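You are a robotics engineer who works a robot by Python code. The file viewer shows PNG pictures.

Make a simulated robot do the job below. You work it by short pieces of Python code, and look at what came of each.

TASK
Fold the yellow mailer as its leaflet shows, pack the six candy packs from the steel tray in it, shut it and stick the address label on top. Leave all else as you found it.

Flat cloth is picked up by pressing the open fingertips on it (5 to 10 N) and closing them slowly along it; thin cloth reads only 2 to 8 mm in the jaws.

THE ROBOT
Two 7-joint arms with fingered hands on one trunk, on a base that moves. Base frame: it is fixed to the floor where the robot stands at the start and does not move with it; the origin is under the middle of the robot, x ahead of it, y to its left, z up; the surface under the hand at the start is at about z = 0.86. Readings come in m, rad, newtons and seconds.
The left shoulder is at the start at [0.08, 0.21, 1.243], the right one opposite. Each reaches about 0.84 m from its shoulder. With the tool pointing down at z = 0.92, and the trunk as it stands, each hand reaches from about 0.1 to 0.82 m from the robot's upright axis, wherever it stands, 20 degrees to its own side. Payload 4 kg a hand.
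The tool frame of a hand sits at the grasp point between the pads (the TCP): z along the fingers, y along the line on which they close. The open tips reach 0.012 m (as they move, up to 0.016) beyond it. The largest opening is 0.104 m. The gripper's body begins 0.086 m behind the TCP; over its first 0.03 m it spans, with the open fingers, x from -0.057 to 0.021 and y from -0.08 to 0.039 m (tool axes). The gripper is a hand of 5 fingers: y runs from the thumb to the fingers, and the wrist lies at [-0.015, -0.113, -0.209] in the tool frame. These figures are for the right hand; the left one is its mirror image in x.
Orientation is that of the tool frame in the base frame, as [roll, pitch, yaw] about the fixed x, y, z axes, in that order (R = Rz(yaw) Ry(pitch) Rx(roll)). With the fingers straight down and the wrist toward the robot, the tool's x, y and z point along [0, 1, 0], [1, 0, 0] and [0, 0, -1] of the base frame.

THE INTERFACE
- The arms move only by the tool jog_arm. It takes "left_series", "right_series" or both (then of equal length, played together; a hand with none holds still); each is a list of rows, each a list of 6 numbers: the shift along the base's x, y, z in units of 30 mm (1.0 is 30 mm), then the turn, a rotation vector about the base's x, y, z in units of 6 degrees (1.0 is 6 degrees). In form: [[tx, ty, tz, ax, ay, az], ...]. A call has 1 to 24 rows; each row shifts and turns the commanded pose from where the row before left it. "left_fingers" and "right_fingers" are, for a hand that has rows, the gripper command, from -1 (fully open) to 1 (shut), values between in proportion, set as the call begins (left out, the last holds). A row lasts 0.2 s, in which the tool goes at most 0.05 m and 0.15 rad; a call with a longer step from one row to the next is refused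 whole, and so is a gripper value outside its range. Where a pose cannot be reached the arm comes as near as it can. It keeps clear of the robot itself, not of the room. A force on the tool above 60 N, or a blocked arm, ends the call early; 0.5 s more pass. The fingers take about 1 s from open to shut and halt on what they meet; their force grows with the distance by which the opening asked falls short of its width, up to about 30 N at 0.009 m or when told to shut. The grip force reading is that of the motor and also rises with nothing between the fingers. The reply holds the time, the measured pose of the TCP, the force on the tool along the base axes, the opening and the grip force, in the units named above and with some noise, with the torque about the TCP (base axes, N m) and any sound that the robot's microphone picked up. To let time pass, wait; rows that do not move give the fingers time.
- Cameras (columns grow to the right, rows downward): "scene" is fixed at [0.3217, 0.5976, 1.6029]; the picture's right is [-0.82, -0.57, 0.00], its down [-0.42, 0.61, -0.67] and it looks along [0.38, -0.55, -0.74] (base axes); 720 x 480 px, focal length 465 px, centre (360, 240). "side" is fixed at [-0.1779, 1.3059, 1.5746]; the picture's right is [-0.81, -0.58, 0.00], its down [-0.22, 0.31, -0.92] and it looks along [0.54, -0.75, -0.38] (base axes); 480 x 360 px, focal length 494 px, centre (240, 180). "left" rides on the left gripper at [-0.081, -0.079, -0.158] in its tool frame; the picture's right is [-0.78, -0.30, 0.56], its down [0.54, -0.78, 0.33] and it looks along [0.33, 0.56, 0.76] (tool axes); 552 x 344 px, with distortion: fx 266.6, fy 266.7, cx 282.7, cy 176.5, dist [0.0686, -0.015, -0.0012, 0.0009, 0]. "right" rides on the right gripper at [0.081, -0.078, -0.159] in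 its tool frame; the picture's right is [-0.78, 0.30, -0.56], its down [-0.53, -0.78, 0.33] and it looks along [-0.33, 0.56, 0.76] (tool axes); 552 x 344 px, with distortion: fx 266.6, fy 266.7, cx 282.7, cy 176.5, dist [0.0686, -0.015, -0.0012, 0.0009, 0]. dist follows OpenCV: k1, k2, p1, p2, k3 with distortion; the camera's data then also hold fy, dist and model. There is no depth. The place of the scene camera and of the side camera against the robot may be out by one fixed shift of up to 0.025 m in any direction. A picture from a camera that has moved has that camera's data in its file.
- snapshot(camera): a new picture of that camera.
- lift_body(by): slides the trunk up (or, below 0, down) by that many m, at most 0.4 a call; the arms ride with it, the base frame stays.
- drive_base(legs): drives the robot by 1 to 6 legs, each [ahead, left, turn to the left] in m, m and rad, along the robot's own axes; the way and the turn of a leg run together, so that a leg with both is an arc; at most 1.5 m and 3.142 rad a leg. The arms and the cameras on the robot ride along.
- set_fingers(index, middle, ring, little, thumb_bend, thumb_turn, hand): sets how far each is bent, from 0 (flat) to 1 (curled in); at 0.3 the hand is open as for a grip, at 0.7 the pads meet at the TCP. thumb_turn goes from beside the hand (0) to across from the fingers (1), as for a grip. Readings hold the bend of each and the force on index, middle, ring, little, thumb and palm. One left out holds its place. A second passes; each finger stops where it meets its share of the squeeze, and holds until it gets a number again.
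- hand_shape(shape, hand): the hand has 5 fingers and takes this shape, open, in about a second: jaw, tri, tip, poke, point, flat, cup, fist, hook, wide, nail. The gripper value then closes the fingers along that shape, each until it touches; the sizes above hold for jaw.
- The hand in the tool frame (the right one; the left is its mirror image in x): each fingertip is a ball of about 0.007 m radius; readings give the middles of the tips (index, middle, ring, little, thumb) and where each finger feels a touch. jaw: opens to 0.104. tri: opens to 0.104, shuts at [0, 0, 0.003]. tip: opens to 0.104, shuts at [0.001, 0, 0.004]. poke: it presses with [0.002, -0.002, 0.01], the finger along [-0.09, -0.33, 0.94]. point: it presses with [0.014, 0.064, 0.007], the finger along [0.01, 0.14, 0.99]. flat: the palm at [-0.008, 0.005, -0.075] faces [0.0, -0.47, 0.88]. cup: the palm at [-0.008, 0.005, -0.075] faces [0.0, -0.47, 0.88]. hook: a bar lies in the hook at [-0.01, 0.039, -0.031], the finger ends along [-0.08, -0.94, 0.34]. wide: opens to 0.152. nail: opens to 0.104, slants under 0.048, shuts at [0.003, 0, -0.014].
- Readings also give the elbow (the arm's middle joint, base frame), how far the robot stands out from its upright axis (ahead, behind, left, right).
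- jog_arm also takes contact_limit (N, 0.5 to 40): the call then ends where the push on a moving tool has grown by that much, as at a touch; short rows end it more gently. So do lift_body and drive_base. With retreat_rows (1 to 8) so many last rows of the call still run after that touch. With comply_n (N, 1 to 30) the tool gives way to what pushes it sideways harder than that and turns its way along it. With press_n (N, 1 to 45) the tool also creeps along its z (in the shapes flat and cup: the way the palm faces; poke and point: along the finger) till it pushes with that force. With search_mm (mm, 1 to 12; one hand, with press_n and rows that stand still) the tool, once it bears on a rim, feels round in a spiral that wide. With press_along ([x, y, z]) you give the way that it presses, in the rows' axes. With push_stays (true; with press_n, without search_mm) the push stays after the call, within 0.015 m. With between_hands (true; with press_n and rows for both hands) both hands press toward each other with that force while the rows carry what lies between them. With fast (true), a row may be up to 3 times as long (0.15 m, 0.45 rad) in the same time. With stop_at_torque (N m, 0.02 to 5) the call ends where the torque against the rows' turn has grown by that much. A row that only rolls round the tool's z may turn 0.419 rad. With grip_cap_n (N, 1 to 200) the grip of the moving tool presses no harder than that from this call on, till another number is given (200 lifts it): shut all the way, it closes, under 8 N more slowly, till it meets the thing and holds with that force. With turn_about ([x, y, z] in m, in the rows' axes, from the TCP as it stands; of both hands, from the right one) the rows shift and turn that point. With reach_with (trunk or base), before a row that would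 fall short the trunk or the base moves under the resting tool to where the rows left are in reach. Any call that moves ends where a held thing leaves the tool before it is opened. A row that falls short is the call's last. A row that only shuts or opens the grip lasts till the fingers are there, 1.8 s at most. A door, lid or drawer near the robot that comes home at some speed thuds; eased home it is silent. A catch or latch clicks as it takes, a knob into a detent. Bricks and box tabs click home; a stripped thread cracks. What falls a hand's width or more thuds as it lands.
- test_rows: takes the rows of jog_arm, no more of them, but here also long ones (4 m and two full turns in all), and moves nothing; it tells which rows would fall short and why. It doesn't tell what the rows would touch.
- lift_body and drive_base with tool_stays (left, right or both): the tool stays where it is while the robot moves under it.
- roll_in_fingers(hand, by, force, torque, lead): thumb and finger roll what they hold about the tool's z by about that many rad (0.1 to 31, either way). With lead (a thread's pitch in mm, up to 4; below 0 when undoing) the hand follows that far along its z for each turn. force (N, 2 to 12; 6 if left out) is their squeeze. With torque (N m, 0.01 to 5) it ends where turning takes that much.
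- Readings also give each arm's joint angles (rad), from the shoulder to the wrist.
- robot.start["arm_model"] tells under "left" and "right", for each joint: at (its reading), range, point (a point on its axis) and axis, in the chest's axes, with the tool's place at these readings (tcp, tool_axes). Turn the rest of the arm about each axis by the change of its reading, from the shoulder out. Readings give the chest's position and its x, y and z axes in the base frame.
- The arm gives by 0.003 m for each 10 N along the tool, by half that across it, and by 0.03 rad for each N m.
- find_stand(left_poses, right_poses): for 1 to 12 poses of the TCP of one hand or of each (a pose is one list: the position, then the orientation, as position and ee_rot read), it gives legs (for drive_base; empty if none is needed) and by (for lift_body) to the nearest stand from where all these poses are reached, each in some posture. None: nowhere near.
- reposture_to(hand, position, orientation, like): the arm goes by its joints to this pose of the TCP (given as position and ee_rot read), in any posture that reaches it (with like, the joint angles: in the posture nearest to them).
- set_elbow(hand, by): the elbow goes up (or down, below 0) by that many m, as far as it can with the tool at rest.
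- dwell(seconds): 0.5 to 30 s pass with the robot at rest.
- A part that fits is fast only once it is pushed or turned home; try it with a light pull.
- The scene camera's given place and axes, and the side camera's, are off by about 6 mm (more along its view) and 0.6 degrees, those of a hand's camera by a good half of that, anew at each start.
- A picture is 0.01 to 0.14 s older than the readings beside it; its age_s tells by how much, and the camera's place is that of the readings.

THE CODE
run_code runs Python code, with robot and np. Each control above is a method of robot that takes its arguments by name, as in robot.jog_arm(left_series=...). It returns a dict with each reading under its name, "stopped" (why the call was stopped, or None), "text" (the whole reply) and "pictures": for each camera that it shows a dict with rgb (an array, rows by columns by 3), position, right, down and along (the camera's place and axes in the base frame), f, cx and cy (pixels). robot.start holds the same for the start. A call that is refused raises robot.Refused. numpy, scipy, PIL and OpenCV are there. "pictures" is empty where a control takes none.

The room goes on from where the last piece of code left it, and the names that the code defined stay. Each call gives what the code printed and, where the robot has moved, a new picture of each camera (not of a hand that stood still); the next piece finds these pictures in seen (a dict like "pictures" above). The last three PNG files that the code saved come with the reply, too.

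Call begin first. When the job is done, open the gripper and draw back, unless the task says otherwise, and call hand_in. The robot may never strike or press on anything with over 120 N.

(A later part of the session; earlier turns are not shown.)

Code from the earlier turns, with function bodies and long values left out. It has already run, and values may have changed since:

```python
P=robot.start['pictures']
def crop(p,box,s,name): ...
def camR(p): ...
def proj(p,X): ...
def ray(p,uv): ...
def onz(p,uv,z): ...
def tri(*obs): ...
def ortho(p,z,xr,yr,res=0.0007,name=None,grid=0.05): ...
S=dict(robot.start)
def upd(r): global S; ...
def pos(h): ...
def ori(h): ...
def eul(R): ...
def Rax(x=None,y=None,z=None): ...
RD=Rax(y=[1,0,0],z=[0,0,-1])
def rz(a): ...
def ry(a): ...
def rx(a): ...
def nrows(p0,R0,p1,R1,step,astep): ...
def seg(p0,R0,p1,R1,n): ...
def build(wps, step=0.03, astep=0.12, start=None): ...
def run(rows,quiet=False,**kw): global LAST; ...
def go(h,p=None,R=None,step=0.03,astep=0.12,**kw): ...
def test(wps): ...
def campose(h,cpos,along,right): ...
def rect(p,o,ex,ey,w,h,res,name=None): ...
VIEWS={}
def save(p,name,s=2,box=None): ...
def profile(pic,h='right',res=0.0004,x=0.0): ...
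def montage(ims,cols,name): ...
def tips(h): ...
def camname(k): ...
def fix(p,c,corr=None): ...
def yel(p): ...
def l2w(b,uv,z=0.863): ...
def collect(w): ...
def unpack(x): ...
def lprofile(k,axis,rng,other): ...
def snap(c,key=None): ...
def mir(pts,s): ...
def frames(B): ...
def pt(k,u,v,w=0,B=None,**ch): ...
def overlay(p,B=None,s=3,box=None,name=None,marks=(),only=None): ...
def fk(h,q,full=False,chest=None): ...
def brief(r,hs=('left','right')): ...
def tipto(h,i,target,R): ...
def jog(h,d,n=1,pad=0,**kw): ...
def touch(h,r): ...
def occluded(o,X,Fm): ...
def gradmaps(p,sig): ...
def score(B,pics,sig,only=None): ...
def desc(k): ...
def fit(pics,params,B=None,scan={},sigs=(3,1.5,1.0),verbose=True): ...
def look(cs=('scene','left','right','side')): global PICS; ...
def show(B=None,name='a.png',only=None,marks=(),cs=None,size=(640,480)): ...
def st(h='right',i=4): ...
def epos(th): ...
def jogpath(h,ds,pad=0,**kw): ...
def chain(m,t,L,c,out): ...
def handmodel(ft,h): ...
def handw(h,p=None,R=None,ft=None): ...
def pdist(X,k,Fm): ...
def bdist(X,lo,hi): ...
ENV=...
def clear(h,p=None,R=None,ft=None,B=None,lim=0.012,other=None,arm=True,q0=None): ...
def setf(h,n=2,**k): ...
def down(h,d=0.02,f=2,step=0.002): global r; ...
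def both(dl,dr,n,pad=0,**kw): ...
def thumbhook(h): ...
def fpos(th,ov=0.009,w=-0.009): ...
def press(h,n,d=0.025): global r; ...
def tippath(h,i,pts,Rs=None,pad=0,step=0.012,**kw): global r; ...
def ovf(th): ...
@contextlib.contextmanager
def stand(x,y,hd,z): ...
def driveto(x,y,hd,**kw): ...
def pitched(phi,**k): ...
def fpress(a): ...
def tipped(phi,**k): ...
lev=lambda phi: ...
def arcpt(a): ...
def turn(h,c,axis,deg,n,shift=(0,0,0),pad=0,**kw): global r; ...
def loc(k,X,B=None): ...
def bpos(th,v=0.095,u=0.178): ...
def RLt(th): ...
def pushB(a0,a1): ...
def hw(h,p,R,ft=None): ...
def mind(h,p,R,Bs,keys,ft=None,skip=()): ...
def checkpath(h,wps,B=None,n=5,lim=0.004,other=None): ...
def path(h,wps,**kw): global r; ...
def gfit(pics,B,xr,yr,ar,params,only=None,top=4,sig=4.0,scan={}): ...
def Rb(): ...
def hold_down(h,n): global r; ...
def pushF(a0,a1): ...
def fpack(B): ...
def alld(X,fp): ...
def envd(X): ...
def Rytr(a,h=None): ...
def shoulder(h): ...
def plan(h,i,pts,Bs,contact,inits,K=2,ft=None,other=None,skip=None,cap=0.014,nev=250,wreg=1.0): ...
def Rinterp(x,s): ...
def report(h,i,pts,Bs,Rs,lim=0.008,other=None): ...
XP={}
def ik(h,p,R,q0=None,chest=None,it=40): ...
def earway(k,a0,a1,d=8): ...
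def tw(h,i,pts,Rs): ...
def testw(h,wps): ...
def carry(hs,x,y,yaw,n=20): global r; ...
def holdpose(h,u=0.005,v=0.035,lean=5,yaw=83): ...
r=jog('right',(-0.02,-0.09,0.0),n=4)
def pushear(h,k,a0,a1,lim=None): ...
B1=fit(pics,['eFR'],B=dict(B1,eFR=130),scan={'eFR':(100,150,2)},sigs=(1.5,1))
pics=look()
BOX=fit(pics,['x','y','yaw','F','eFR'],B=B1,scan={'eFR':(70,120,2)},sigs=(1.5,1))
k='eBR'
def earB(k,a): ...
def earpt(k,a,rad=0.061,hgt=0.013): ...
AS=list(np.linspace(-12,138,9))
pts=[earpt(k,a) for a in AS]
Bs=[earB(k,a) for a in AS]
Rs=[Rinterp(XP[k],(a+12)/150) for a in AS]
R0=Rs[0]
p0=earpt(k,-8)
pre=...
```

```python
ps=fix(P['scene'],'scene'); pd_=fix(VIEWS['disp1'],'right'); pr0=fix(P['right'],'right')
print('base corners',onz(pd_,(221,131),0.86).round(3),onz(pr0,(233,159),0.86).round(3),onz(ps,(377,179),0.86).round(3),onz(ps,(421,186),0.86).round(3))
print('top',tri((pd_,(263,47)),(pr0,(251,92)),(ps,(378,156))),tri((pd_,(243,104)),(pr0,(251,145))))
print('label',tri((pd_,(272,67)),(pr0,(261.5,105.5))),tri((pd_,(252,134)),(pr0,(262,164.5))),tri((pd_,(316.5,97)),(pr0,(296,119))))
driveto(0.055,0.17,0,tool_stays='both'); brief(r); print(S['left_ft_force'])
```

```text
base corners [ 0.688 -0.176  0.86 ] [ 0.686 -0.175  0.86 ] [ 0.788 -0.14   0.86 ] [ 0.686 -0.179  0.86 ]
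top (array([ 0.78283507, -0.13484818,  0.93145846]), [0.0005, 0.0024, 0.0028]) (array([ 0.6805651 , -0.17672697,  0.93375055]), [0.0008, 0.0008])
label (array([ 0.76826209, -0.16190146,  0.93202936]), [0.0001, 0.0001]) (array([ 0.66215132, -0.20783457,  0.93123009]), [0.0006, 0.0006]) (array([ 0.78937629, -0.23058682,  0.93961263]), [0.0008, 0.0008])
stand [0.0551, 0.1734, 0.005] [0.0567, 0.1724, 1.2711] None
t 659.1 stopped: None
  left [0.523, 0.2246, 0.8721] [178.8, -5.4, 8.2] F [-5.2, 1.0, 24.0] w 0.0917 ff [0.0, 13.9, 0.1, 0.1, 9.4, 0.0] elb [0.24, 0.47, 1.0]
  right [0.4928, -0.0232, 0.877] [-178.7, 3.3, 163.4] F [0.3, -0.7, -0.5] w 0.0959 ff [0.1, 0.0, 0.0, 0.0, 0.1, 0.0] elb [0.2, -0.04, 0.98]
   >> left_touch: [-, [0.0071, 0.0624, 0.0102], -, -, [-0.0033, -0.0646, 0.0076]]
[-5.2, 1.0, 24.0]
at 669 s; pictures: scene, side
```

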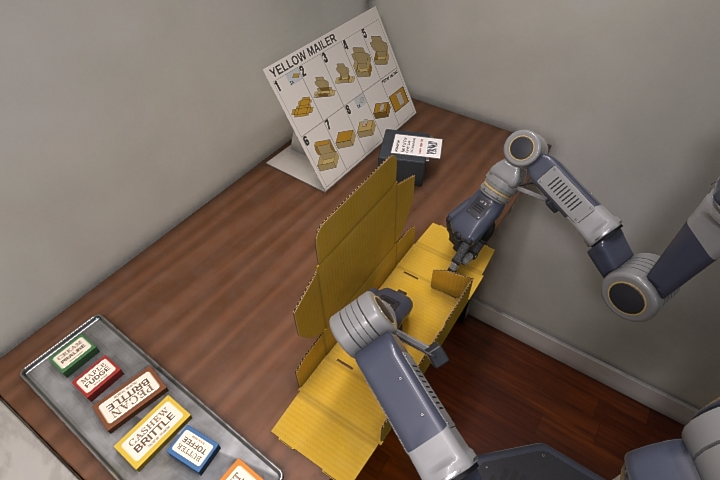

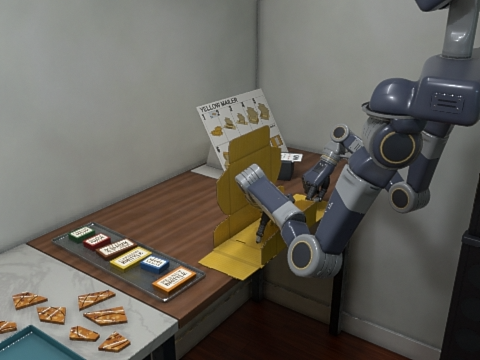

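```python
ENV['disp']=((0.73,-0.27,0.86),(0.84,-0.133,0.936)); ENV['dispB']=((0.68,-0.29,0.86),(0.74,-0.153,0.936)); ENV['label']=((0.658,-0.29,0.92),(0.70,-0.19,0.938))
ELO=np.array([v[0] for v in ENV.values()]); EHI=np.array([v[1] for v in ENV.values()])
pics=look(); BOX=fit(pics,['x','y','yaw','B'],sigs=(1.5,1))
p0=earpt(k,-8)
pre=[(tipto('right',0,tips('right')[0]+[0,-0.045,0.02],ori('right')),ori('right')),(tipto('right',0,p0+[-0.005,-0.034,0.02],R0),R0),(tipto('right',0,p0+[0.0,-0.028,0.003],R0),R0),(tipto('right',0,p0,R0),R0)]
checkpath('right',pre,lim=0.012)
```

```text
fit {'x': 0.5197, 'y': 0.1914, 'yaw': 1.1, 'B': 87.9} score 314.7
   right 0 0.2 SR/iD:9
   right 0 0.8  j6:-1.90
   right 0 1.0  j6:-1.93
   right 1 0.2  j6:-1.91
   right 1 0.4  j6:-1.89
   right 1 0.8 eBR/iD:10
   right 2 1.0 table/iD:10
   right 3 0.2 table/iD:9 eBR/iD:10
   right 3 0.4 eBR/iD:9 table/iD:9
   right 3 0.6 table/iD:8 eBR/iD:9
   right 3 0.8 table/iD:7 eBR/iD:9
   right 3 1.0 table/iD:7 eBR/tD:7
at 672 s; pictures: none, as the robot has not moved
```

```python
path('right',pre[:3],step=0.02); path('right',pre[3:],step=0.008); st('right',0)
ok=pushear('right','eBR',-8,15,4) and pushear('right','eBR',15,50,4)
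pics=look(); B1=fit(pics,['B','eBR'],B=dict(BOX,eBR=50),scan={'eBR':(0,80,2)},sigs=(1.5,1))
if ok and B1['eBR']>35:
    ok=pushear('right','eBR',50,95,4) and pushear('right','eBR',95,129,4)
    pics=look(); B1=fit(pics,['eBR'],B=dict(B1,eBR=130),scan={'eBR':(100,150,2)},sigs=(1.5,1))
    pushear('right','eBR',129,68)
    pics=look(); BOX=fit(pics,['x','y','yaw','B','lid','eBR','eFR'],B=B1,scan={'eBR':(70,120,2)},sigs=(1.5,1))
show(cs=('left','right'))
```

```text
[0.6195 0.0141 0.8745] [-0.3, 0.4, -0.6] 0.0 None None
eBR 15 [0.5948 0.0123 0.8743] [-0.0003  0.0005 -0.0005] [0.7, 0.1, 0.0, 0.0, 0.0, 0.0] | hold [-1.3, 0.2, 4.3] None
eBR 50 [0.5641 0.0291 0.874 ] [ 0.0001  0.0002 -0.0019] [1.2, 0.1, 0.0, 0.1, 0.1, 0.0] | hold [-0.8, 0.6, 4.5] None
fit {'B': 89.7, 'eBR': 41.3} score 100.3
eBR 95 [0.5495 0.0678 0.8785] [0.0009 0.0001 0.0021] [2.0, 0.0, 0.0, 0.0, 0.0, 0.0] | hold [0.2, 1.2, 4.9] None
eBR 129 [0.5539 0.0972 0.8752] [-0.0006 -0.0008 -0.001 ] [1.3, 0.0, 0.0, 0.0, 0.0, 0.0] | hold [1.6, 0.2, 3.4] None
fit {'eBR': 133.3} score 112.5
eBR 68 [0.5561 0.0438 0.8759] [ 0.0007 -0.0002 -0.0003] [0.0, 0.0, 0.0, 0.1, 0.0, 0.0] | hold [0.8, 0.3, 4.9] None
fit {'x': 0.5138, 'y': 0.1969, 'yaw': -2.9, 'B': 87.8, 'lid': -1.3, 'eBR': 101.6, 'eFR': 97.7} score 323.9
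at 697 s; pictures: scene, right, side, a.png
```

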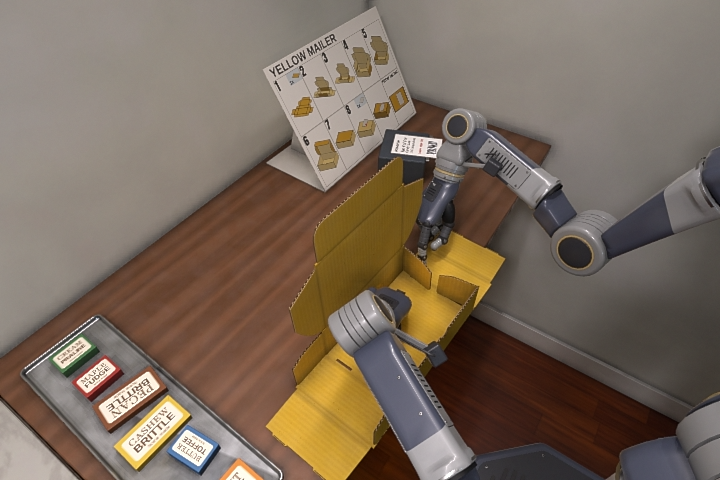

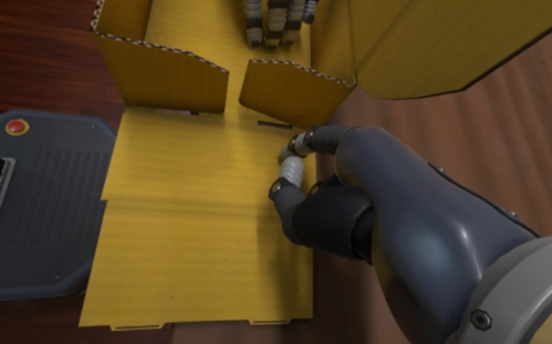

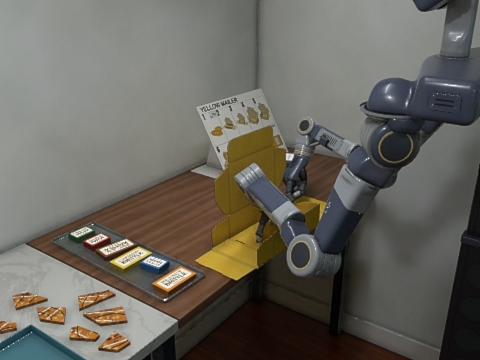

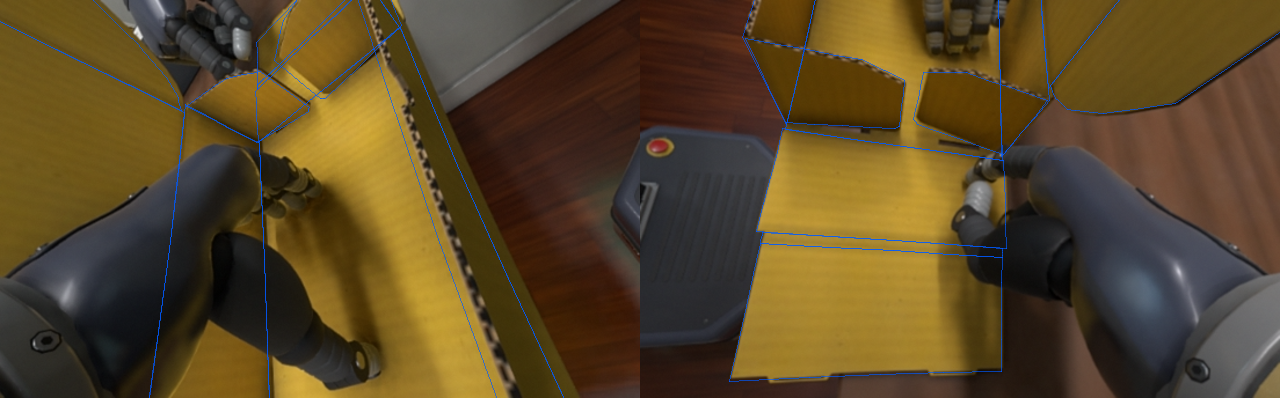

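```python
BOX.update(F=91,eFR=96)
r=jog('left',(0,0,0.02),n=3)
wl=[(pos('left')+[-0.005,0.10,0.03],ori('left')),(pos('left')+[-0.03,0.2,0.10],ori('left'))]
wr=[(pos('right')+[-0.015,-0.04,0.02],ori('right')),(pos('right')+[-0.06,-0.04,0.11],rz(75)*RD)]
checkpath('left',wl,lim=0.008); checkpath('right',wr,lim=0.008)
path('left',wl); path('right',wr)
upd(robot.hand_shape(shape='jaw',hand='right')); upd(robot.hand_shape(shape='point',hand='left')); upd(robot.dwell(seconds=2))
driveto(0.06,0.21,-3)
pics=look(); BOX=fit(pics,['x','y','yaw','F','B','eBR','eFR'],sigs=(1.5,1))
holdR,RRh=holdpose('right',u=0.008,v=0.028)
wr=[(holdR+[-0.01,-0.01,0.10],RRh),(holdR+[0,0,0.012],RRh)]
checkpath('right',wr,lim=0.008); print(S['right_fingertips'],S['left_fingertips'])
```

```text
right 0 0.2  j6:-1.93
   right 0 0.4  j6:-1.95
   right 0 0.6  j6:-1.97
   right 0 0.8  j6:-1.99
   right 0 1.0  j6:-1.99
   right 1 0.2  j6:-1.99
   right 1 0.4  j6:-1.98
   right 1 0.6  j6:-1.98
   right 1 0.8  j6:-1.98
   right 1 1.0  j6:-2.00
stand [0.0613, 0.2079, -0.061] [0.0657, 0.2105, 1.2713] None
fit {'x': 0.5125, 'y': 0.1967, 'yaw': -2.7, 'F': 92.5, 'B': 87.5, 'eBR': 101.7, 'eFR': 96.2} score 438.1
   right 0 0.2  j6:-1.95
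   right 1 0.6 eBR/tD:8
[[0.0063, 0.0577, 0.0033], [-0.0109, 0.0584, 0.0038], [-0.027, 0.0598, 0.0002], [-0.0428, 0.0568, -0.019], [-0.0003, -0.0594, 0.002]] [[-0.013, 0.0587, 0.0035], [0.0086, -0.0073, -0.0567], [0.025, -0.0088, -0.0618], [0.0373, -0.0101, -0.0673], [-0.0177, 0.0315, -0.0269]]
at 713 s; pictures: scene, right, left, side
```

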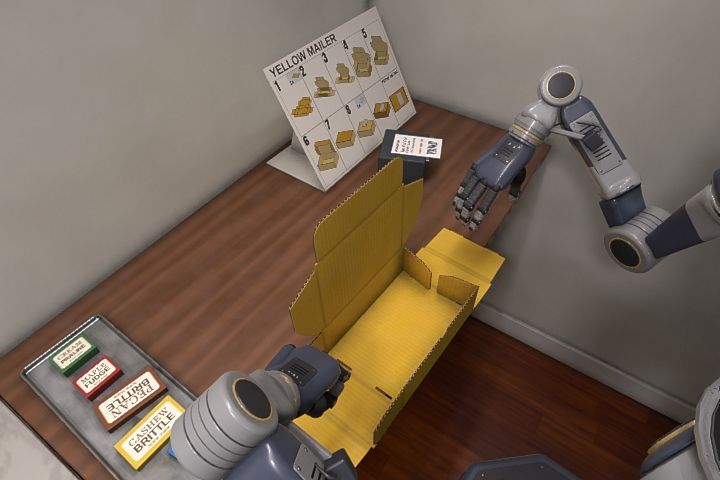

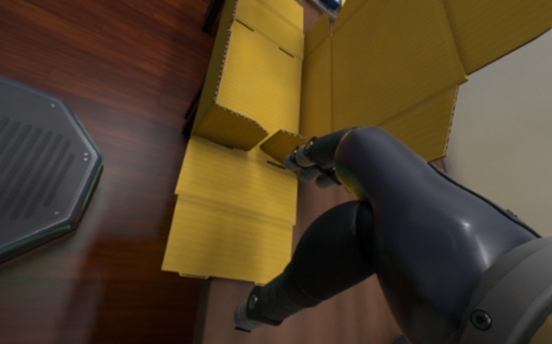

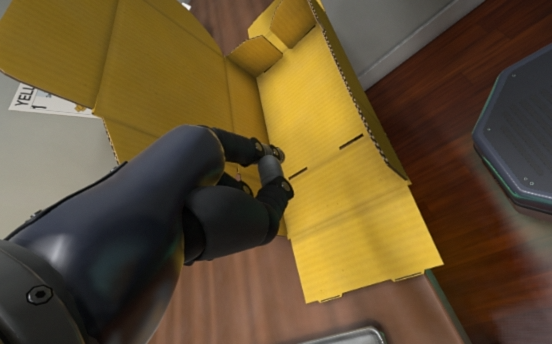

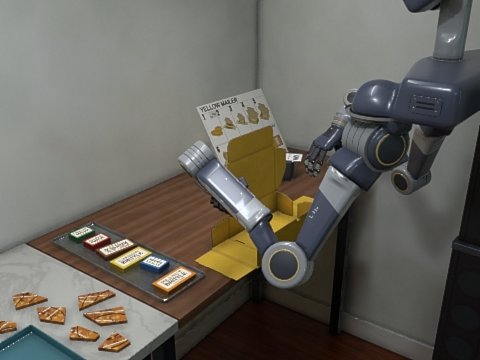

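```python
BOX.update(F=91)
path('right',wr[:1]); path('right',wr[1:],step=0.015); hold_down('right',22)
pics=look(); BOX=fit(pics,['x','y','yaw'],sigs=(1.5,1))
def mirX(x,dy): 
    x=np.array(x,float).reshape(-1,3)*[-1,1,-1]; x[:,0]+=dy; return x.ravel()
XP['eFL']=mirX(XP['eFR'],-2); XP['eBL']=mirX(XP['eBR'],-2)
k='eFL'; pts=[earpt(k,a) for a in AS]; Bs=[earB(k,a) for a in AS]; Rs=[Rinterp(XP[k],(a+12)/150) for a in AS]; report('left',0,pts,Bs,Rs,lim=0.005)
pre=[(tipto('left',0,pts[0]+[-0.04,0.03,0.085],Rs[0]),Rs[0]),(tipto('left',0,pts[0]+[-0.03,0.005,0.005],Rs[0]),Rs[0])]+tw('left',0,pts[:1],Rs[:1])
checkpath('left',pre,lim=0.006); testw('left',pre+tw('left',0,pts,Rs))
```

```text
t 724.6 stopped: None
  right [0.5219, 0.166, 0.8713] [178.8, 5.7, 170.3] F [-1.0, -1.0, 22.6] w 0.0927 ff [0.0, 11.4, 0.0, 0.0, 11.0, 0.1] elb [0.24, -0.07, 1.0]
   >> right_touch: [-, [-0.0078, 0.0627, 0.0113], -, -, [0.0034, -0.067, 0.0065]]
fit {'x': 0.5129, 'y': 0.1963, 'yaw': -2.8} score 338.2
    [0.422 0.379 0.875] 
    [0.442 0.381 0.875] eFL/iD:1 SL/iD:5
    [0.461 0.378 0.874] eFL/iD:0 SL/iD:4
    [0.479 0.368 0.874] eFL/iD:0 SL/iD:4
    [0.492 0.353 0.874] eFL/iD:0 SL/iD:4
    [0.5   0.335 0.873] eFL/iD:0 SL/iD:3
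    [0.502 0.315 0.873] eFL/iD:1 base/iD:3 SL/iD:5
    [0.497 0.295 0.873] eFL/iD:1 base/iD:3
    [0.486 0.278 0.874] eFL/iD:1 base/iD:4
   left 0 0.6  j6:-1.94
   left 0 0.8  j6:-1.98
   left 0 1.0  j6:-1.97
every row is in reach
at 728 s; pictures: scene, right, side
```

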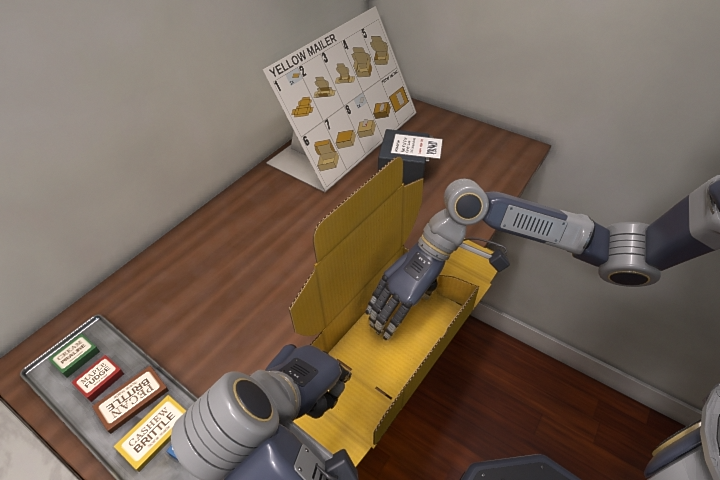

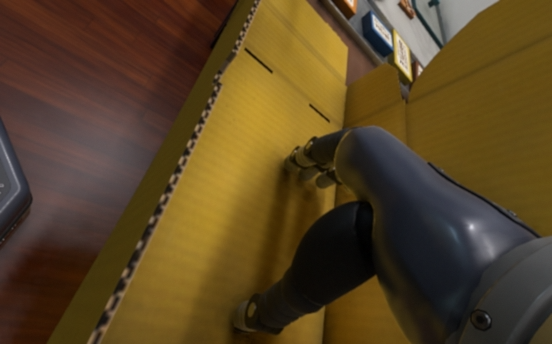

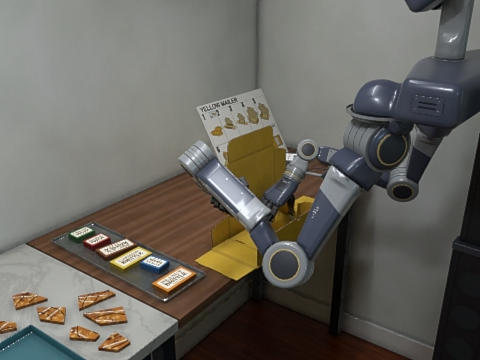

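```python
path('left',pre)
ok=pushear('left','eFL',-12,15,4) and pushear('left','eFL',15,50,4)
pics=look(); B1=fit(pics,['x','y','yaw','eFL'],B=dict(BOX,eFL=50),scan={'eFL':(0,80,2)},sigs=(1.5,1))
if ok and B1['eFL']>35:
    ok=pushear('left','eFL',50,95,4) and pushear('left','eFL',95,126,4)
    pics=look(); B1=fit(pics,['eFL'],B=dict(B1,eFL=130),scan={'eFL':(100,150,2)},sigs=(1.5,1))
    pushear('left','eFL',126,68)
    pics=look(); BOX=fit(pics,['x','y','yaw','eFL'],B=B1,scan={'eFL':(70,120,2)},sigs=(1.5,1))
    k='eBL'; pts=[earpt(k,a) for a in AS]; Bs=[earB(k,a) for a in AS]; Rs=[Rinterp(XP[k],(a+12)/150) for a in AS]; report('left',0,pts,Bs,Rs,lim=0.01)
    R0=Rs[0]; p0=earpt(k,-8)
    pre=[(tipto('left',0,tips('left')[0]+[0,0.045,0.02],ori('left')),ori('left')),(tipto('left',0,p0+[-0.005,0.034,0.025],R0),R0),(tipto('left',0,p0+[0.0,0.028,0.006],R0),R0),(tipto('left',0,p0,R0),R0)]
    checkpath('left',pre,lim=0.012)
show(cs=('left','right'))
```

```text
eFL 15 [0.451  0.3767 0.8783] [ 0.0005 -0.0038  0.004 ] [1.0, 0.0, 0.0, 0.1, 0.0, 0.0] | hold [1.0, -1.8, 21.7] None
eFL 50 [0.4852 0.3625 0.8712] [ 0.0016 -0.0014 -0.0026] [0.8, 0.0, 0.1, 0.1, 0.0, 0.0] | hold [0.4, -0.8, 23.2] None
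fit {'x': 0.5127, 'y': 0.1964, 'yaw': -2.8, 'eFL': 54.1} score 346.3
eFL 95 [0.5014 0.321  0.8726] [-0.0007  0.0006 -0.0009] [0.6, 0.1, 0.1, 0.0, 0.0, 0.0] | hold [0.1, -1.5, 23.1] None
eFL 126 [0.493  0.2924 0.8745] [-0.0006  0.0038  0.001 ] [0.8, 0.1, 0.1, 0.0, 0.0, 0.0] | hold [0.1, -1.3, 23.0] None
fit {'eFL': 127.1} score 292.7
eFL 68 [0.4956 0.345  0.8738] [ 0.0005 -0.0034  0.0002] [0.1, 0.0, 0.1, 0.0, 0.1, 0.0] | hold [0.8, -0.6, 22.0] None
fit {'x': 0.5126, 'y': 0.1973, 'yaw': -2.9, 'eFL': 93.1} score 361.5
    [0.622 0.37  0.874] eBL/tD:6 table/iD:7
    [0.602 0.374 0.874] eBL/iD:0 SL/iD:4 table/iD:7
    [0.582 0.373 0.875] eBL/iD:1 SL/iD:5 table/iD:8
    [0.566 0.363 0.876] eBL/iD:0 SL/iD:6 table/iD:9
    [0.555 0.348 0.876] eBL/iD:1 SL/iD:6 table/iD:9
    [0.548 0.332 0.877] eBL/iD:0 SL/iD:7 table/iD:10
    [0.545 0.315 0.877] eBL/iD:0 base/iD:7 SL/iD:7 table/iD:10
    [0.547 0.298 0.877] eBL/iD:0 base/iD:7 table/iD:10
    [0.555 0.282 0.876] eBL/iD:1 base/iD:6 table/iD:9
   left 0 0.2 SL/iD:8 table/iD:11
   left 0 0.4 SL/iD:12
   left 1 0.8 eBL/iD:11
   left 1 1.0 eBL/iD:12
   left 2 0.2 eBL/iD:12
   left 2 0.4 eBL/iD:11
   left 2 0.6 eBL/iD:11
   left 2 0.8 eBL/iD:11
   left 2 1.0 eBL/iD:11
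   left 3 0.2 eBL/iD:9 table/iD:12
   left 3 0.4 eBL/iD:8 table/iD:10
   left 3 0.6 eBL/iD:8 table/iD:9
   left 3 0.8 table/iD:8 eBL/iM:8
   left 3 1.0 eBL/tD:6 table/iD:7 SL/iD:12
at 754 s; pictures: scene, left, side, a.png
```

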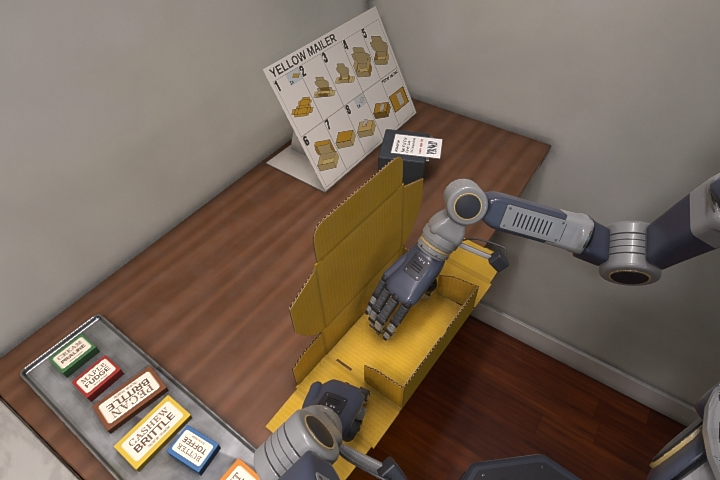

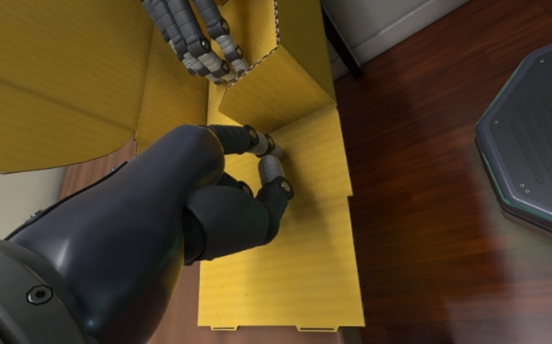

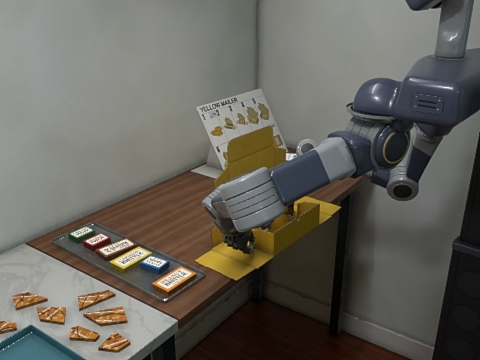

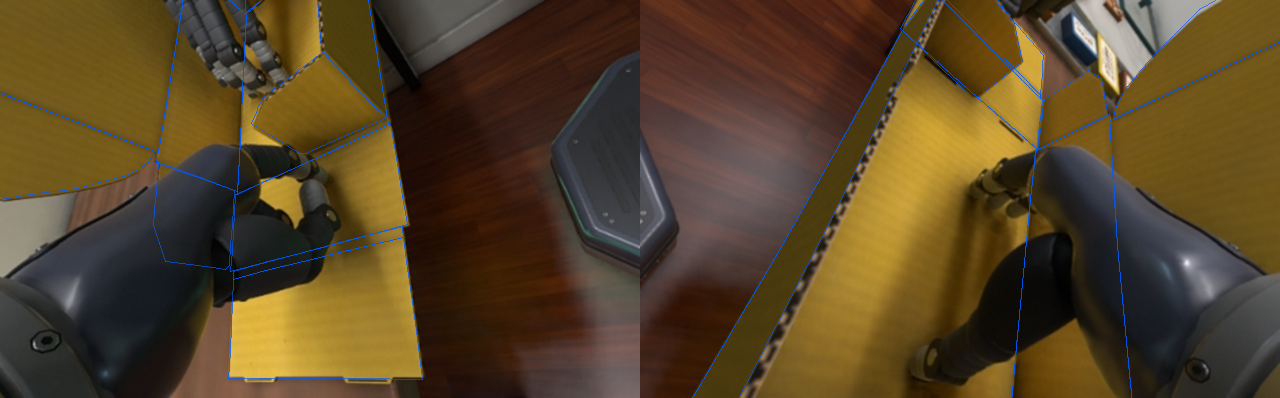

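```python
path('left',pre[:3],step=0.02); path('left',pre[3:],step=0.008); st('left',0)
ok=pushear('left','eBL',-8,15,4) and pushear('left','eBL',15,50,4)
pics=look(); B1=fit(pics,['x','y','yaw','B','eBL'],B=dict(BOX,eBL=50),scan={'eBL':(0,80,2)},sigs=(1.5,1))
if ok and B1['eBL']>35:
    ok=pushear('left','eBL',50,95,4) and pushear('left','eBL',95,125,4)
    pics=look(); B1=fit(pics,['eBL'],B=dict(B1,eBL=130),scan={'eBL':(100,150,2)},sigs=(1.5,1))
    pushear('left','eBL',125,62)
    pics=look(); BOX=fit(pics,['x','y','yaw','B','lid','eBL','eFL'],B=B1,scan={'eBL':(70,120,2)},sigs=(1.5,1))
show(cs=('left','right'))
```

```text
[0.6199 0.3722 0.8721] [0.1, 0.4, -0.1] 0.0 None None
eBL 15 [0.5948 0.374  0.8756] [ 0.0012 -0.0005  0.0008] [0.9, 0.0, 0.0, 0.0, 0.0, 0.0] | hold [0.4, -0.9, 22.7] None
eBL 50 [0.5604 0.3608 0.8766] [-0.0016  0.0025  0.0005] [0.8, 0.1, 0.0, 0.0, 0.0, 0.0] | hold [-0.6, -1.2, 22.4] None
fit {'x': 0.5128, 'y': 0.1966, 'yaw': -3.1, 'B': 88.9, 'eBL': 52.7} score 331.7
eBL 95 [0.5458 0.3179 0.8773] [ 0.0005 -0.0021  0.0005] [0.7, 0.0, 0.0, 0.0, 0.0, 0.0] | hold [0.9, -1.2, 22.9] None
eBL 125 [0.5473 0.2917 0.8746] [-0.0015 -0.0012 -0.002 ] [1.0, 0.0, 0.0, 0.0, 0.1, 0.0] | hold [-0.5, -1.4, 22.1] None
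fit {'eBL': 129.3} score 259.2
eBL 62 [0.5549 0.3491 0.8802] [-0.0005  0.0005  0.0038] [0.0, 0.0, 0.1, 0.0, 0.0, 0.0] | hold [1.1, -0.7, 23.2] None
fit {'x': 0.5123, 'y': 0.1966, 'yaw': -2.6, 'B': 86.2, 'lid': -0.8, 'eBL': 92.6, 'eFL': 94.7} score 345.1
at 779 s; pictures: scene, left, side, a.png
```

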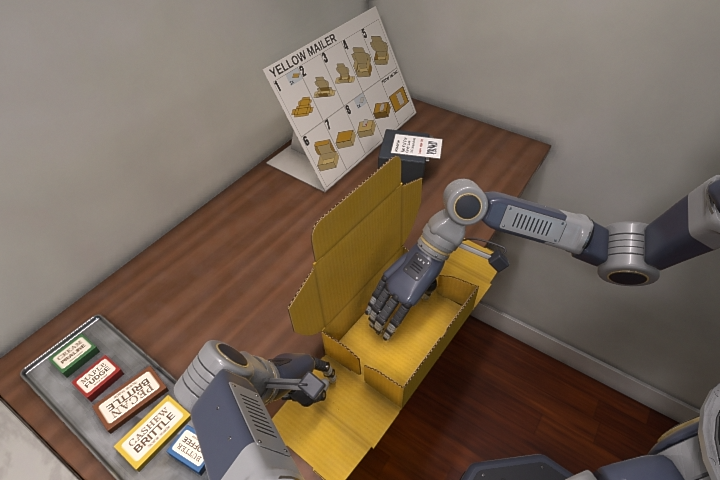

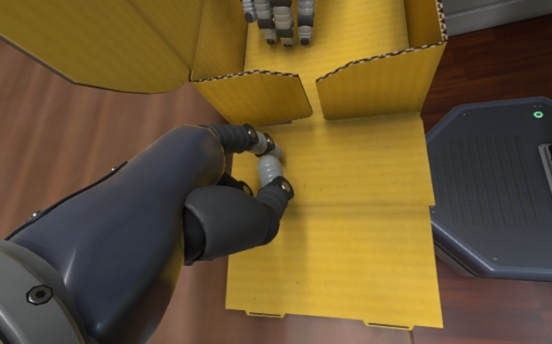

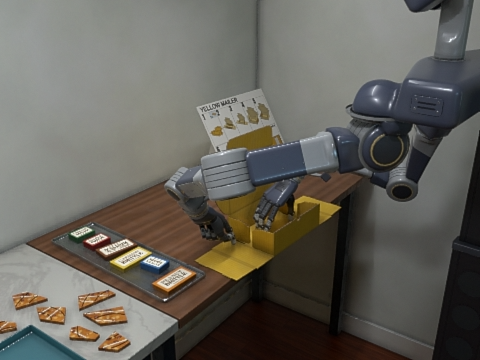

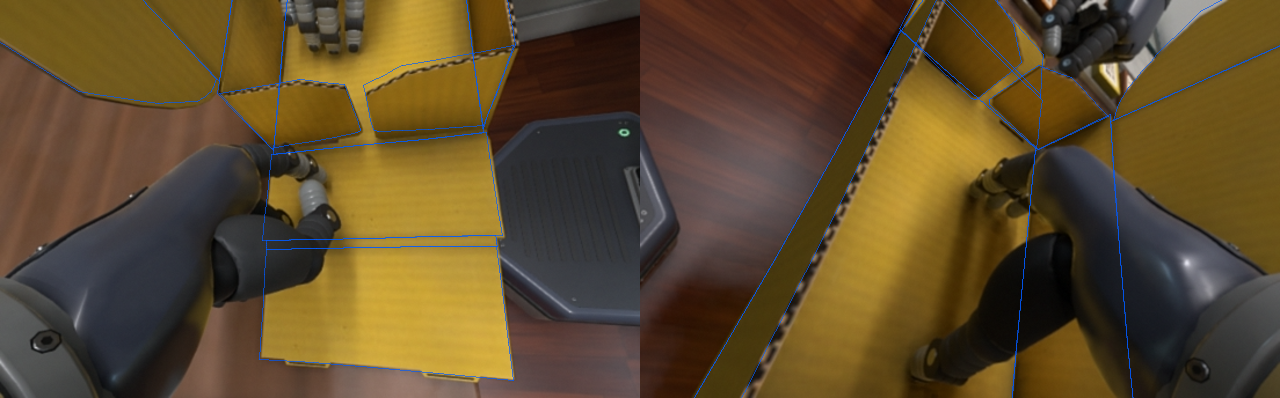

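```python
BOX.update(eFL=93,F=90.5)
def sidept(n,a,ov=0.013,v=0.183):
    return pt('S'+n,-0.080+ov,v*(1 if n=='L' else -1),-0.009,**{'S'+n:a})
SA=[-6,6,18,30,42,54,66,78,90]
pts=[sidept('L',a,ov=np.interp(a,[0,40],[0.012,0.03])) for a in SA]; Bs=[dict(BOX,SL=max(a,0)) for a in SA]
Rs=plan('left',0,pts,Bs,['SL'],[[-15,50,0,-35,35,0,-55,25,0],[-30,45,-20,-40,30,-10,-50,20,0]],K=3,nev=400); XP['SL']=plan.x; report('left',0,pts,Bs,Rs,lim=0.01)
R0=Rs[0]; p0=pts[0]
pre=[(pos('left')+[-0.02,0.05,0.07],ori('left')),(tipto('left',0,p0+[-0.04,0.02,0.10],R0),R0),(tipto('left',0,p0+[-0.04,0.01,-0.002],R0),R0),(tipto('left',0,p0,R0),R0)]
checkpath('left',pre,lim=0.008); testw('left',pre+tw('left',0,pts,Rs))
```

```text
init [-15.0, 50.0, 0.0, -35.0, 35.0, 0.0, -55.0, 25.0, 0.0] -> [6.0, 86.0, -63.0, -36.0, 95.0, -31.0, -46.0, 70.0, -19.0] 48.4
  init [-30.0, 45.0, -20.0, -40.0, 30.0, -10.0, -50.0, 20.0, 0.0] -> [-32.0, 117.0, -72.0, -45.0, 96.0, -53.0, -66.0, 75.0, -57.0] 47.4
    [0.453 0.381 0.846] SL/iD:7 j5:2.84
    [0.455 0.383 0.859] SL/iD:0 GL/iD:7 j5:2.80
    [0.461 0.382 0.871] SL/iD:0 GL/iD:7
    [0.466 0.378 0.884] SL/iD:0 GL/iD:7
    [0.47  0.372 0.895] SL/iD:0 GL/iD:7
    [0.47  0.364 0.905] SL/iD:1 GL/iD:7
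    [0.469 0.354 0.912] SL/iD:1 GL/iD:7
    [0.469 0.343 0.918] SL/iD:1 GL/iD:7
    [0.468 0.331 0.921] SL/iD:1 eFL/iD:5 GL/iD:7
   left 1 0.4  j1:1.82
   left 1 1.0  j5:2.84
   left 2 0.2  j5:2.85
   left 2 0.4  j5:2.86
   left 2 0.6  j5:2.86
   left 2 0.8  j5:2.86
   left 2 1.0  j5:2.86
   left 3 0.2  j5:2.86
   left 3 0.4  j5:2.85
   left 3 0.6  j5:2.85
   left 3 0.8 SL/iD:7 j5:2.84
   left 3 1.0 SL/iD:7 j5:2.84
every row is in reach
at 781 s; pictures: scene, side
```

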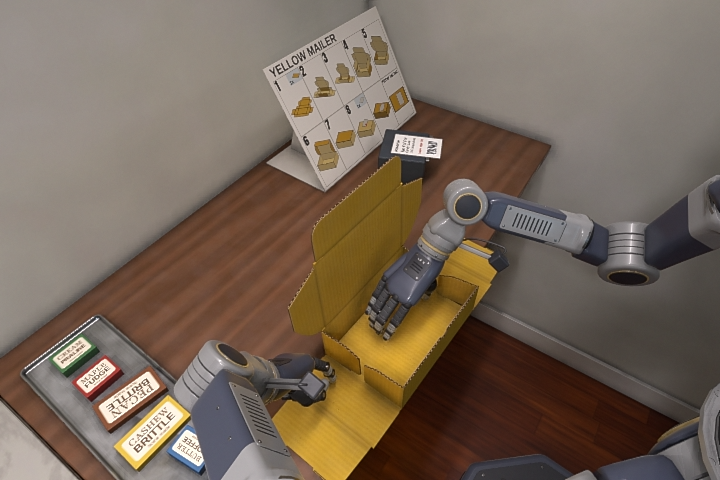

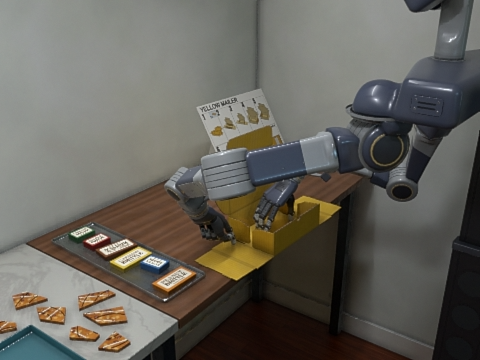

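```python
XP['SL']=np.array([-15,66,-10,-32,58,-15,-55,45,-10.])
Rs=[Rinterp(XP['SL'],s) for s in np.linspace(0,1,len(SA))]; report('left',0,pts,Bs,Rs,lim=0.012)
R0=Rs[0]; p0=pts[0]
pre=[(pos('left')+[-0.02,0.05,0.07],ori('left')),(tipto('left',0,p0+[-0.01,0.04,0.13],rz(-45)*ry(-35)*RD),rz(-45)*ry(-35)*RD),(tipto('left',0,p0+[-0.04,0.02,0.07],R0),R0),(tipto('left',0,p0+[-0.04,0.01,-0.002],R0),R0),(tipto('left',0,p0,R0),R0)]
checkpath('left',pre,lim=0.008); testw('left',pre+tw('left',0,pts,Rs)); print(S['left_joint angles'])
```

```text
[0.453 0.381 0.846] SL/iM:2 GL/iM:6 IL/iM:11 j1:1.83
    [0.455 0.383 0.859] SL/iM:-4 GL/iM:-1 IL/iM:4 j1:1.81
    [0.461 0.382 0.871] SL/iM:-3 GL/iM:-3 IL/iM:1 j1:1.79
    [0.466 0.378 0.884] SL/iM:-1 GL/iM:-1 IL/iM:0 j1:1.77
    [0.47  0.372 0.895] SL/iD:0 GL/iM:2 IL/iM:4
    [0.47  0.364 0.905] SL/iD:1 GL/iD:4 IL/iM:6
    [0.469 0.354 0.912] SL/iD:1 GL/iD:6 IL/iM:9
    [0.469 0.343 0.918] SL/iD:1 GL/iD:7 IL/iD:11
    [0.468 0.331 0.921] SL/iD:1 eFL/iD:5 GL/iD:7
   left 1 0.8  j1:1.80
   left 4 0.8 SL/iD:5
   left 4 1.0 SL/iM:2 GL/iM:6
every row is in reach
[0.843, 1.395, -1.97, 1.162, 2.149, -1.056, -0.953]
at 784 s; pictures: scene, side
```

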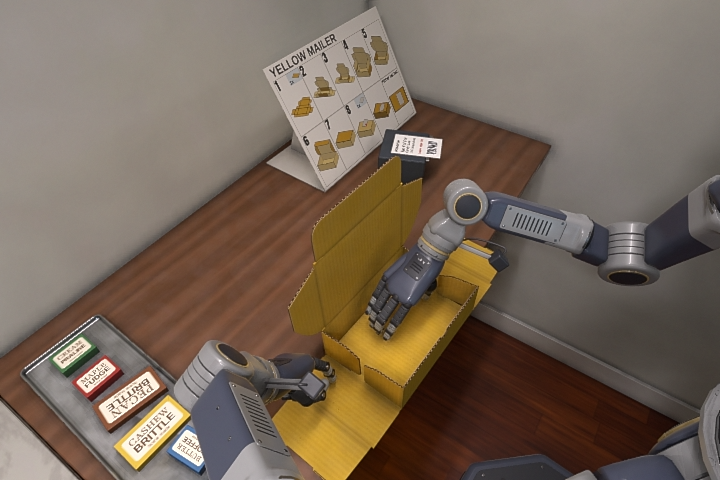

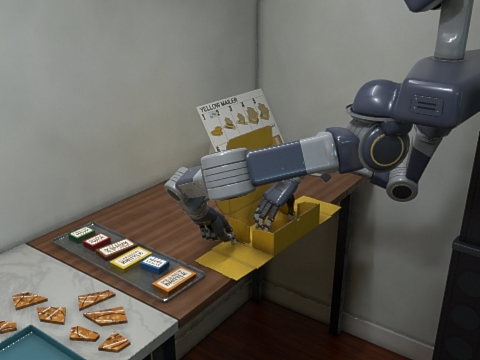

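```python
path('left',pre[:2]); r=upd(robot.set_elbow(hand='left',by=-0.2)); brief(r); print(S['left_joint angles'])
pre=[(tipto('left',0,p0+[-0.04,0.02,0.07],R0),R0),(tipto('left',0,p0+[-0.04,0.01,-0.004],R0),R0),(tipto('left',0,p0+[0,0,-0.004],R0),R0)]
path('left',pre[:2]); path('left',pre[2:],step=0.008,contact_limit=4); brief(r)
def pushside(h,n,a0,a1,lim=7):
    As=np.linspace(a0,a1,int(abs(a1-a0)/6)+2)[1:]
    pts=[sidept(n,a,ov=np.interp(a,[0,40],[0.012,0.03])) for a in As]; Rs=[Rinterp(XP['S'+n],np.clip((a+6)/96,0,1)) for a in As]
    tippath(h,0,pts,Rs,pad=2,step=0.008,**({'contact_limit':lim} if lim else {})); o='left' if h=='right' else 'right'
    print(n,a1,tips(h)[0].round(4),(tips(h)[0]-pts[-1]).round(4),S[h+'_finger forces'],S[h+'_ft_force'],'| hold',S[o+'_ft_force'],r['stopped']); return not r['stopped']
ok=pushside('left','L',-8,20) and pushside('left','L',20,55)
pics=look(); B1=fit(pics,['x','y','yaw','SL','GL','IL','B'],B=dict(BOX,SL=55),scan={'SL':(0,80,2)},sigs=(2,1.5,1)); show(B1,cs=('scene','left'))
```

```text
t 791.0 stopped: None
  left [0.4174, 0.4681, 0.9379] [145.1, 0.0, 45.0] F [0.0, -0.1, 0.0] w 0.0957 ff [0.0, 0.1, 0.1, 0.0, 0.1, 0.0] elb [0.14, 0.37, 0.98]
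  right [0.5221, 0.1668, 0.872] [178.9, 5.6, 170.3] F [1.4, -0.2, 22.5] w 0.0915 ff [0.1, 11.4, 0.0, 0.0, 11.0, 0.0] elb [0.24, -0.08, 1.0]
   >> right_touch: [-, [-0.0072, 0.0622, 0.0111], -, -, [0.0046, -0.0651, 0.0083]]
[1.461, -0.091, -0.326, 1.826, 1.264, -1.901, -1.496]
t 795.9 stopped: None
  left [0.4286, 0.3913, 0.7827] [113.9, 10.1, 75.2] F [-0.2, 0.3, -0.1] w 0.0957 ff [0.0, 0.1, 0.1, 0.0, 0.0, 0.1] elb [0.13, 0.29, 1.0]
  right [0.522, 0.1668, 0.8722] [178.8, 5.6, 170.2] F [1.4, 1.0, 22.6] w 0.0919 ff [0.1, 11.7, 0.0, 0.0, 10.7, 0.0] elb [0.24, -0.07, 1.0]
   >> right_touch: [-, [-0.0073, 0.062, 0.011], -, -, [0.0047, -0.0645, 0.0078]]
L 20 [0.4636 0.3818 0.873 ] [ 0.002   0.0003 -0.0004] [2.2, 0.0, 0.1, 0.0, 0.0, 0.1] [0.0, -0.6, -2.6] | hold [1.8, 2.1, 22.5] None
L 55 [0.4702 0.3644 0.9044] [ 0.0004  0.0008 -0.0008] [2.4, 0.1, 0.1, 0.1, 0.0, 0.1] [0.2, 2.3, -1.5] | hold [1.2, 0.6, 22.2] None
fit {'x': 0.513, 'y': 0.1961, 'yaw': -2.9, 'SL': 55.3, 'GL': -5.1, 'IL': 3.0, 'B': 86.5} score 352.9
at 802 s; pictures: scene, left, side, a.png
```

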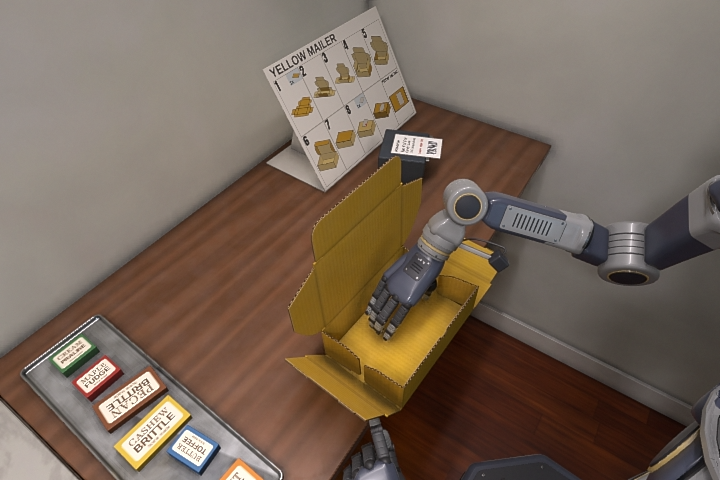

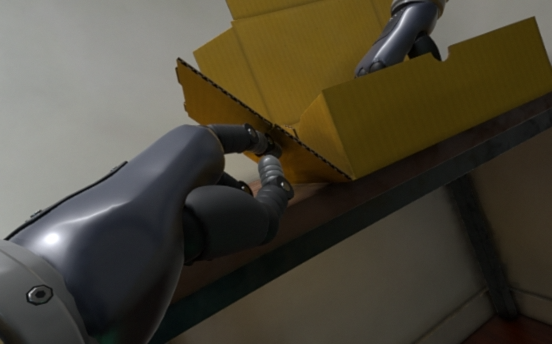

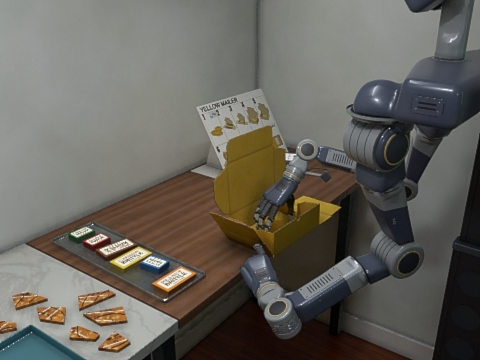

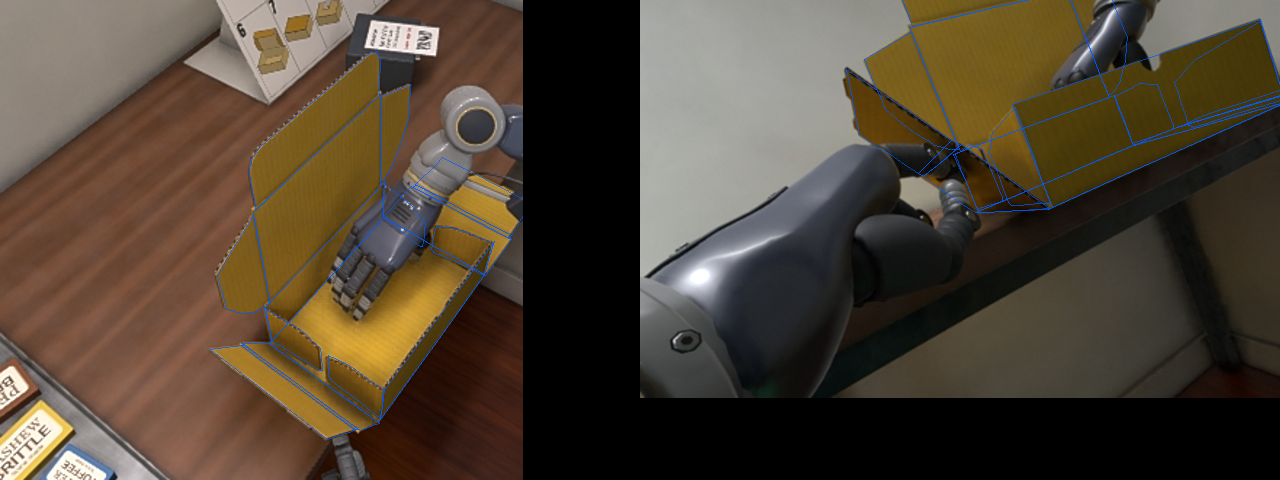

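```python
ok=pushside('left','L',55,80,4) and pushside('left','L',80,90,4)
pics=look(); B1=fit(pics,['x','y','yaw','SL','B'],B=dict(BOX,SL=88),sigs=(2,1.5,1)); show(B1,cs=('scene','left'))
pushside('left','L',90,45,None)
r=jog('left',(-0.05,0.03,0.0),n=4)
pics=look(); BOX=fit(pics,['x','y','yaw','SL','B'],B=B1,scan={'SL':(40,80,2)},sigs=(2,1.5,1))
```

```text
L 80 [0.4697 0.3431 0.9182] [ 0.0009  0.0018 -0.0005] [1.9, 0.0, 0.0, 0.1, 0.0, 0.0] [-0.3, 1.8, -1.2] | hold [1.2, -0.4, 22.8] None
t 807.1 stopped: stopped in row 3 (left hand): the force on the tool changed by as much as was asked; the commanded pose now lies on the row's line, as far along as the tool got
  left [0.4477, 0.3703, 0.8756] [134.2, 10.3, 36.4] F [0.8, 1.5, -0.8] w 0.0957 ff [1.1, 0.0, 0.0, 0.0, 0.0, 0.1] elb [0.12, 0.36, 0.97]
   >> left_touch: [[-0.019, 0.0676, 0.0055], -, -, -, -]
   >> right_touch: [-, [-0.0058, 0.0563, 0.0125], -, -, [0.0054, -0.0619, 0.0067]]
L 90 [0.4678 0.3318 0.9232] [-0.0005  0.0008  0.002 ] [1.1, 0.0, 0.0, 0.0, 0.0, 0.1] [0.8, 1.5, -0.8] | hold [-0.3, 0.1, 2.3] stopped in row 3 (left hand): the force on the tool changed by as much as was asked; the commanded pose now lies on the row's line, as far along as the tool got
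fit {'x': 0.5139, 'y': 0.1879, 'yaw': -1.5, 'SL': 81.9, 'B': 86.4} score 349.7
L 45 [0.4704 0.3719 0.8968] [ 0.0002  0.0013 -0.0005] [0.0, 0.1, 0.0, 0.1, 0.0, 0.0] [0.6, 0.3, 0.1] | hold [0.5, -0.7, 2.0] None
fit {'x': 0.5141, 'y': 0.1878, 'yaw': -1.5, 'SL': 56.9, 'B': 86.5} score 346.2
at 816 s; pictures: scene, left, side, a.png
```

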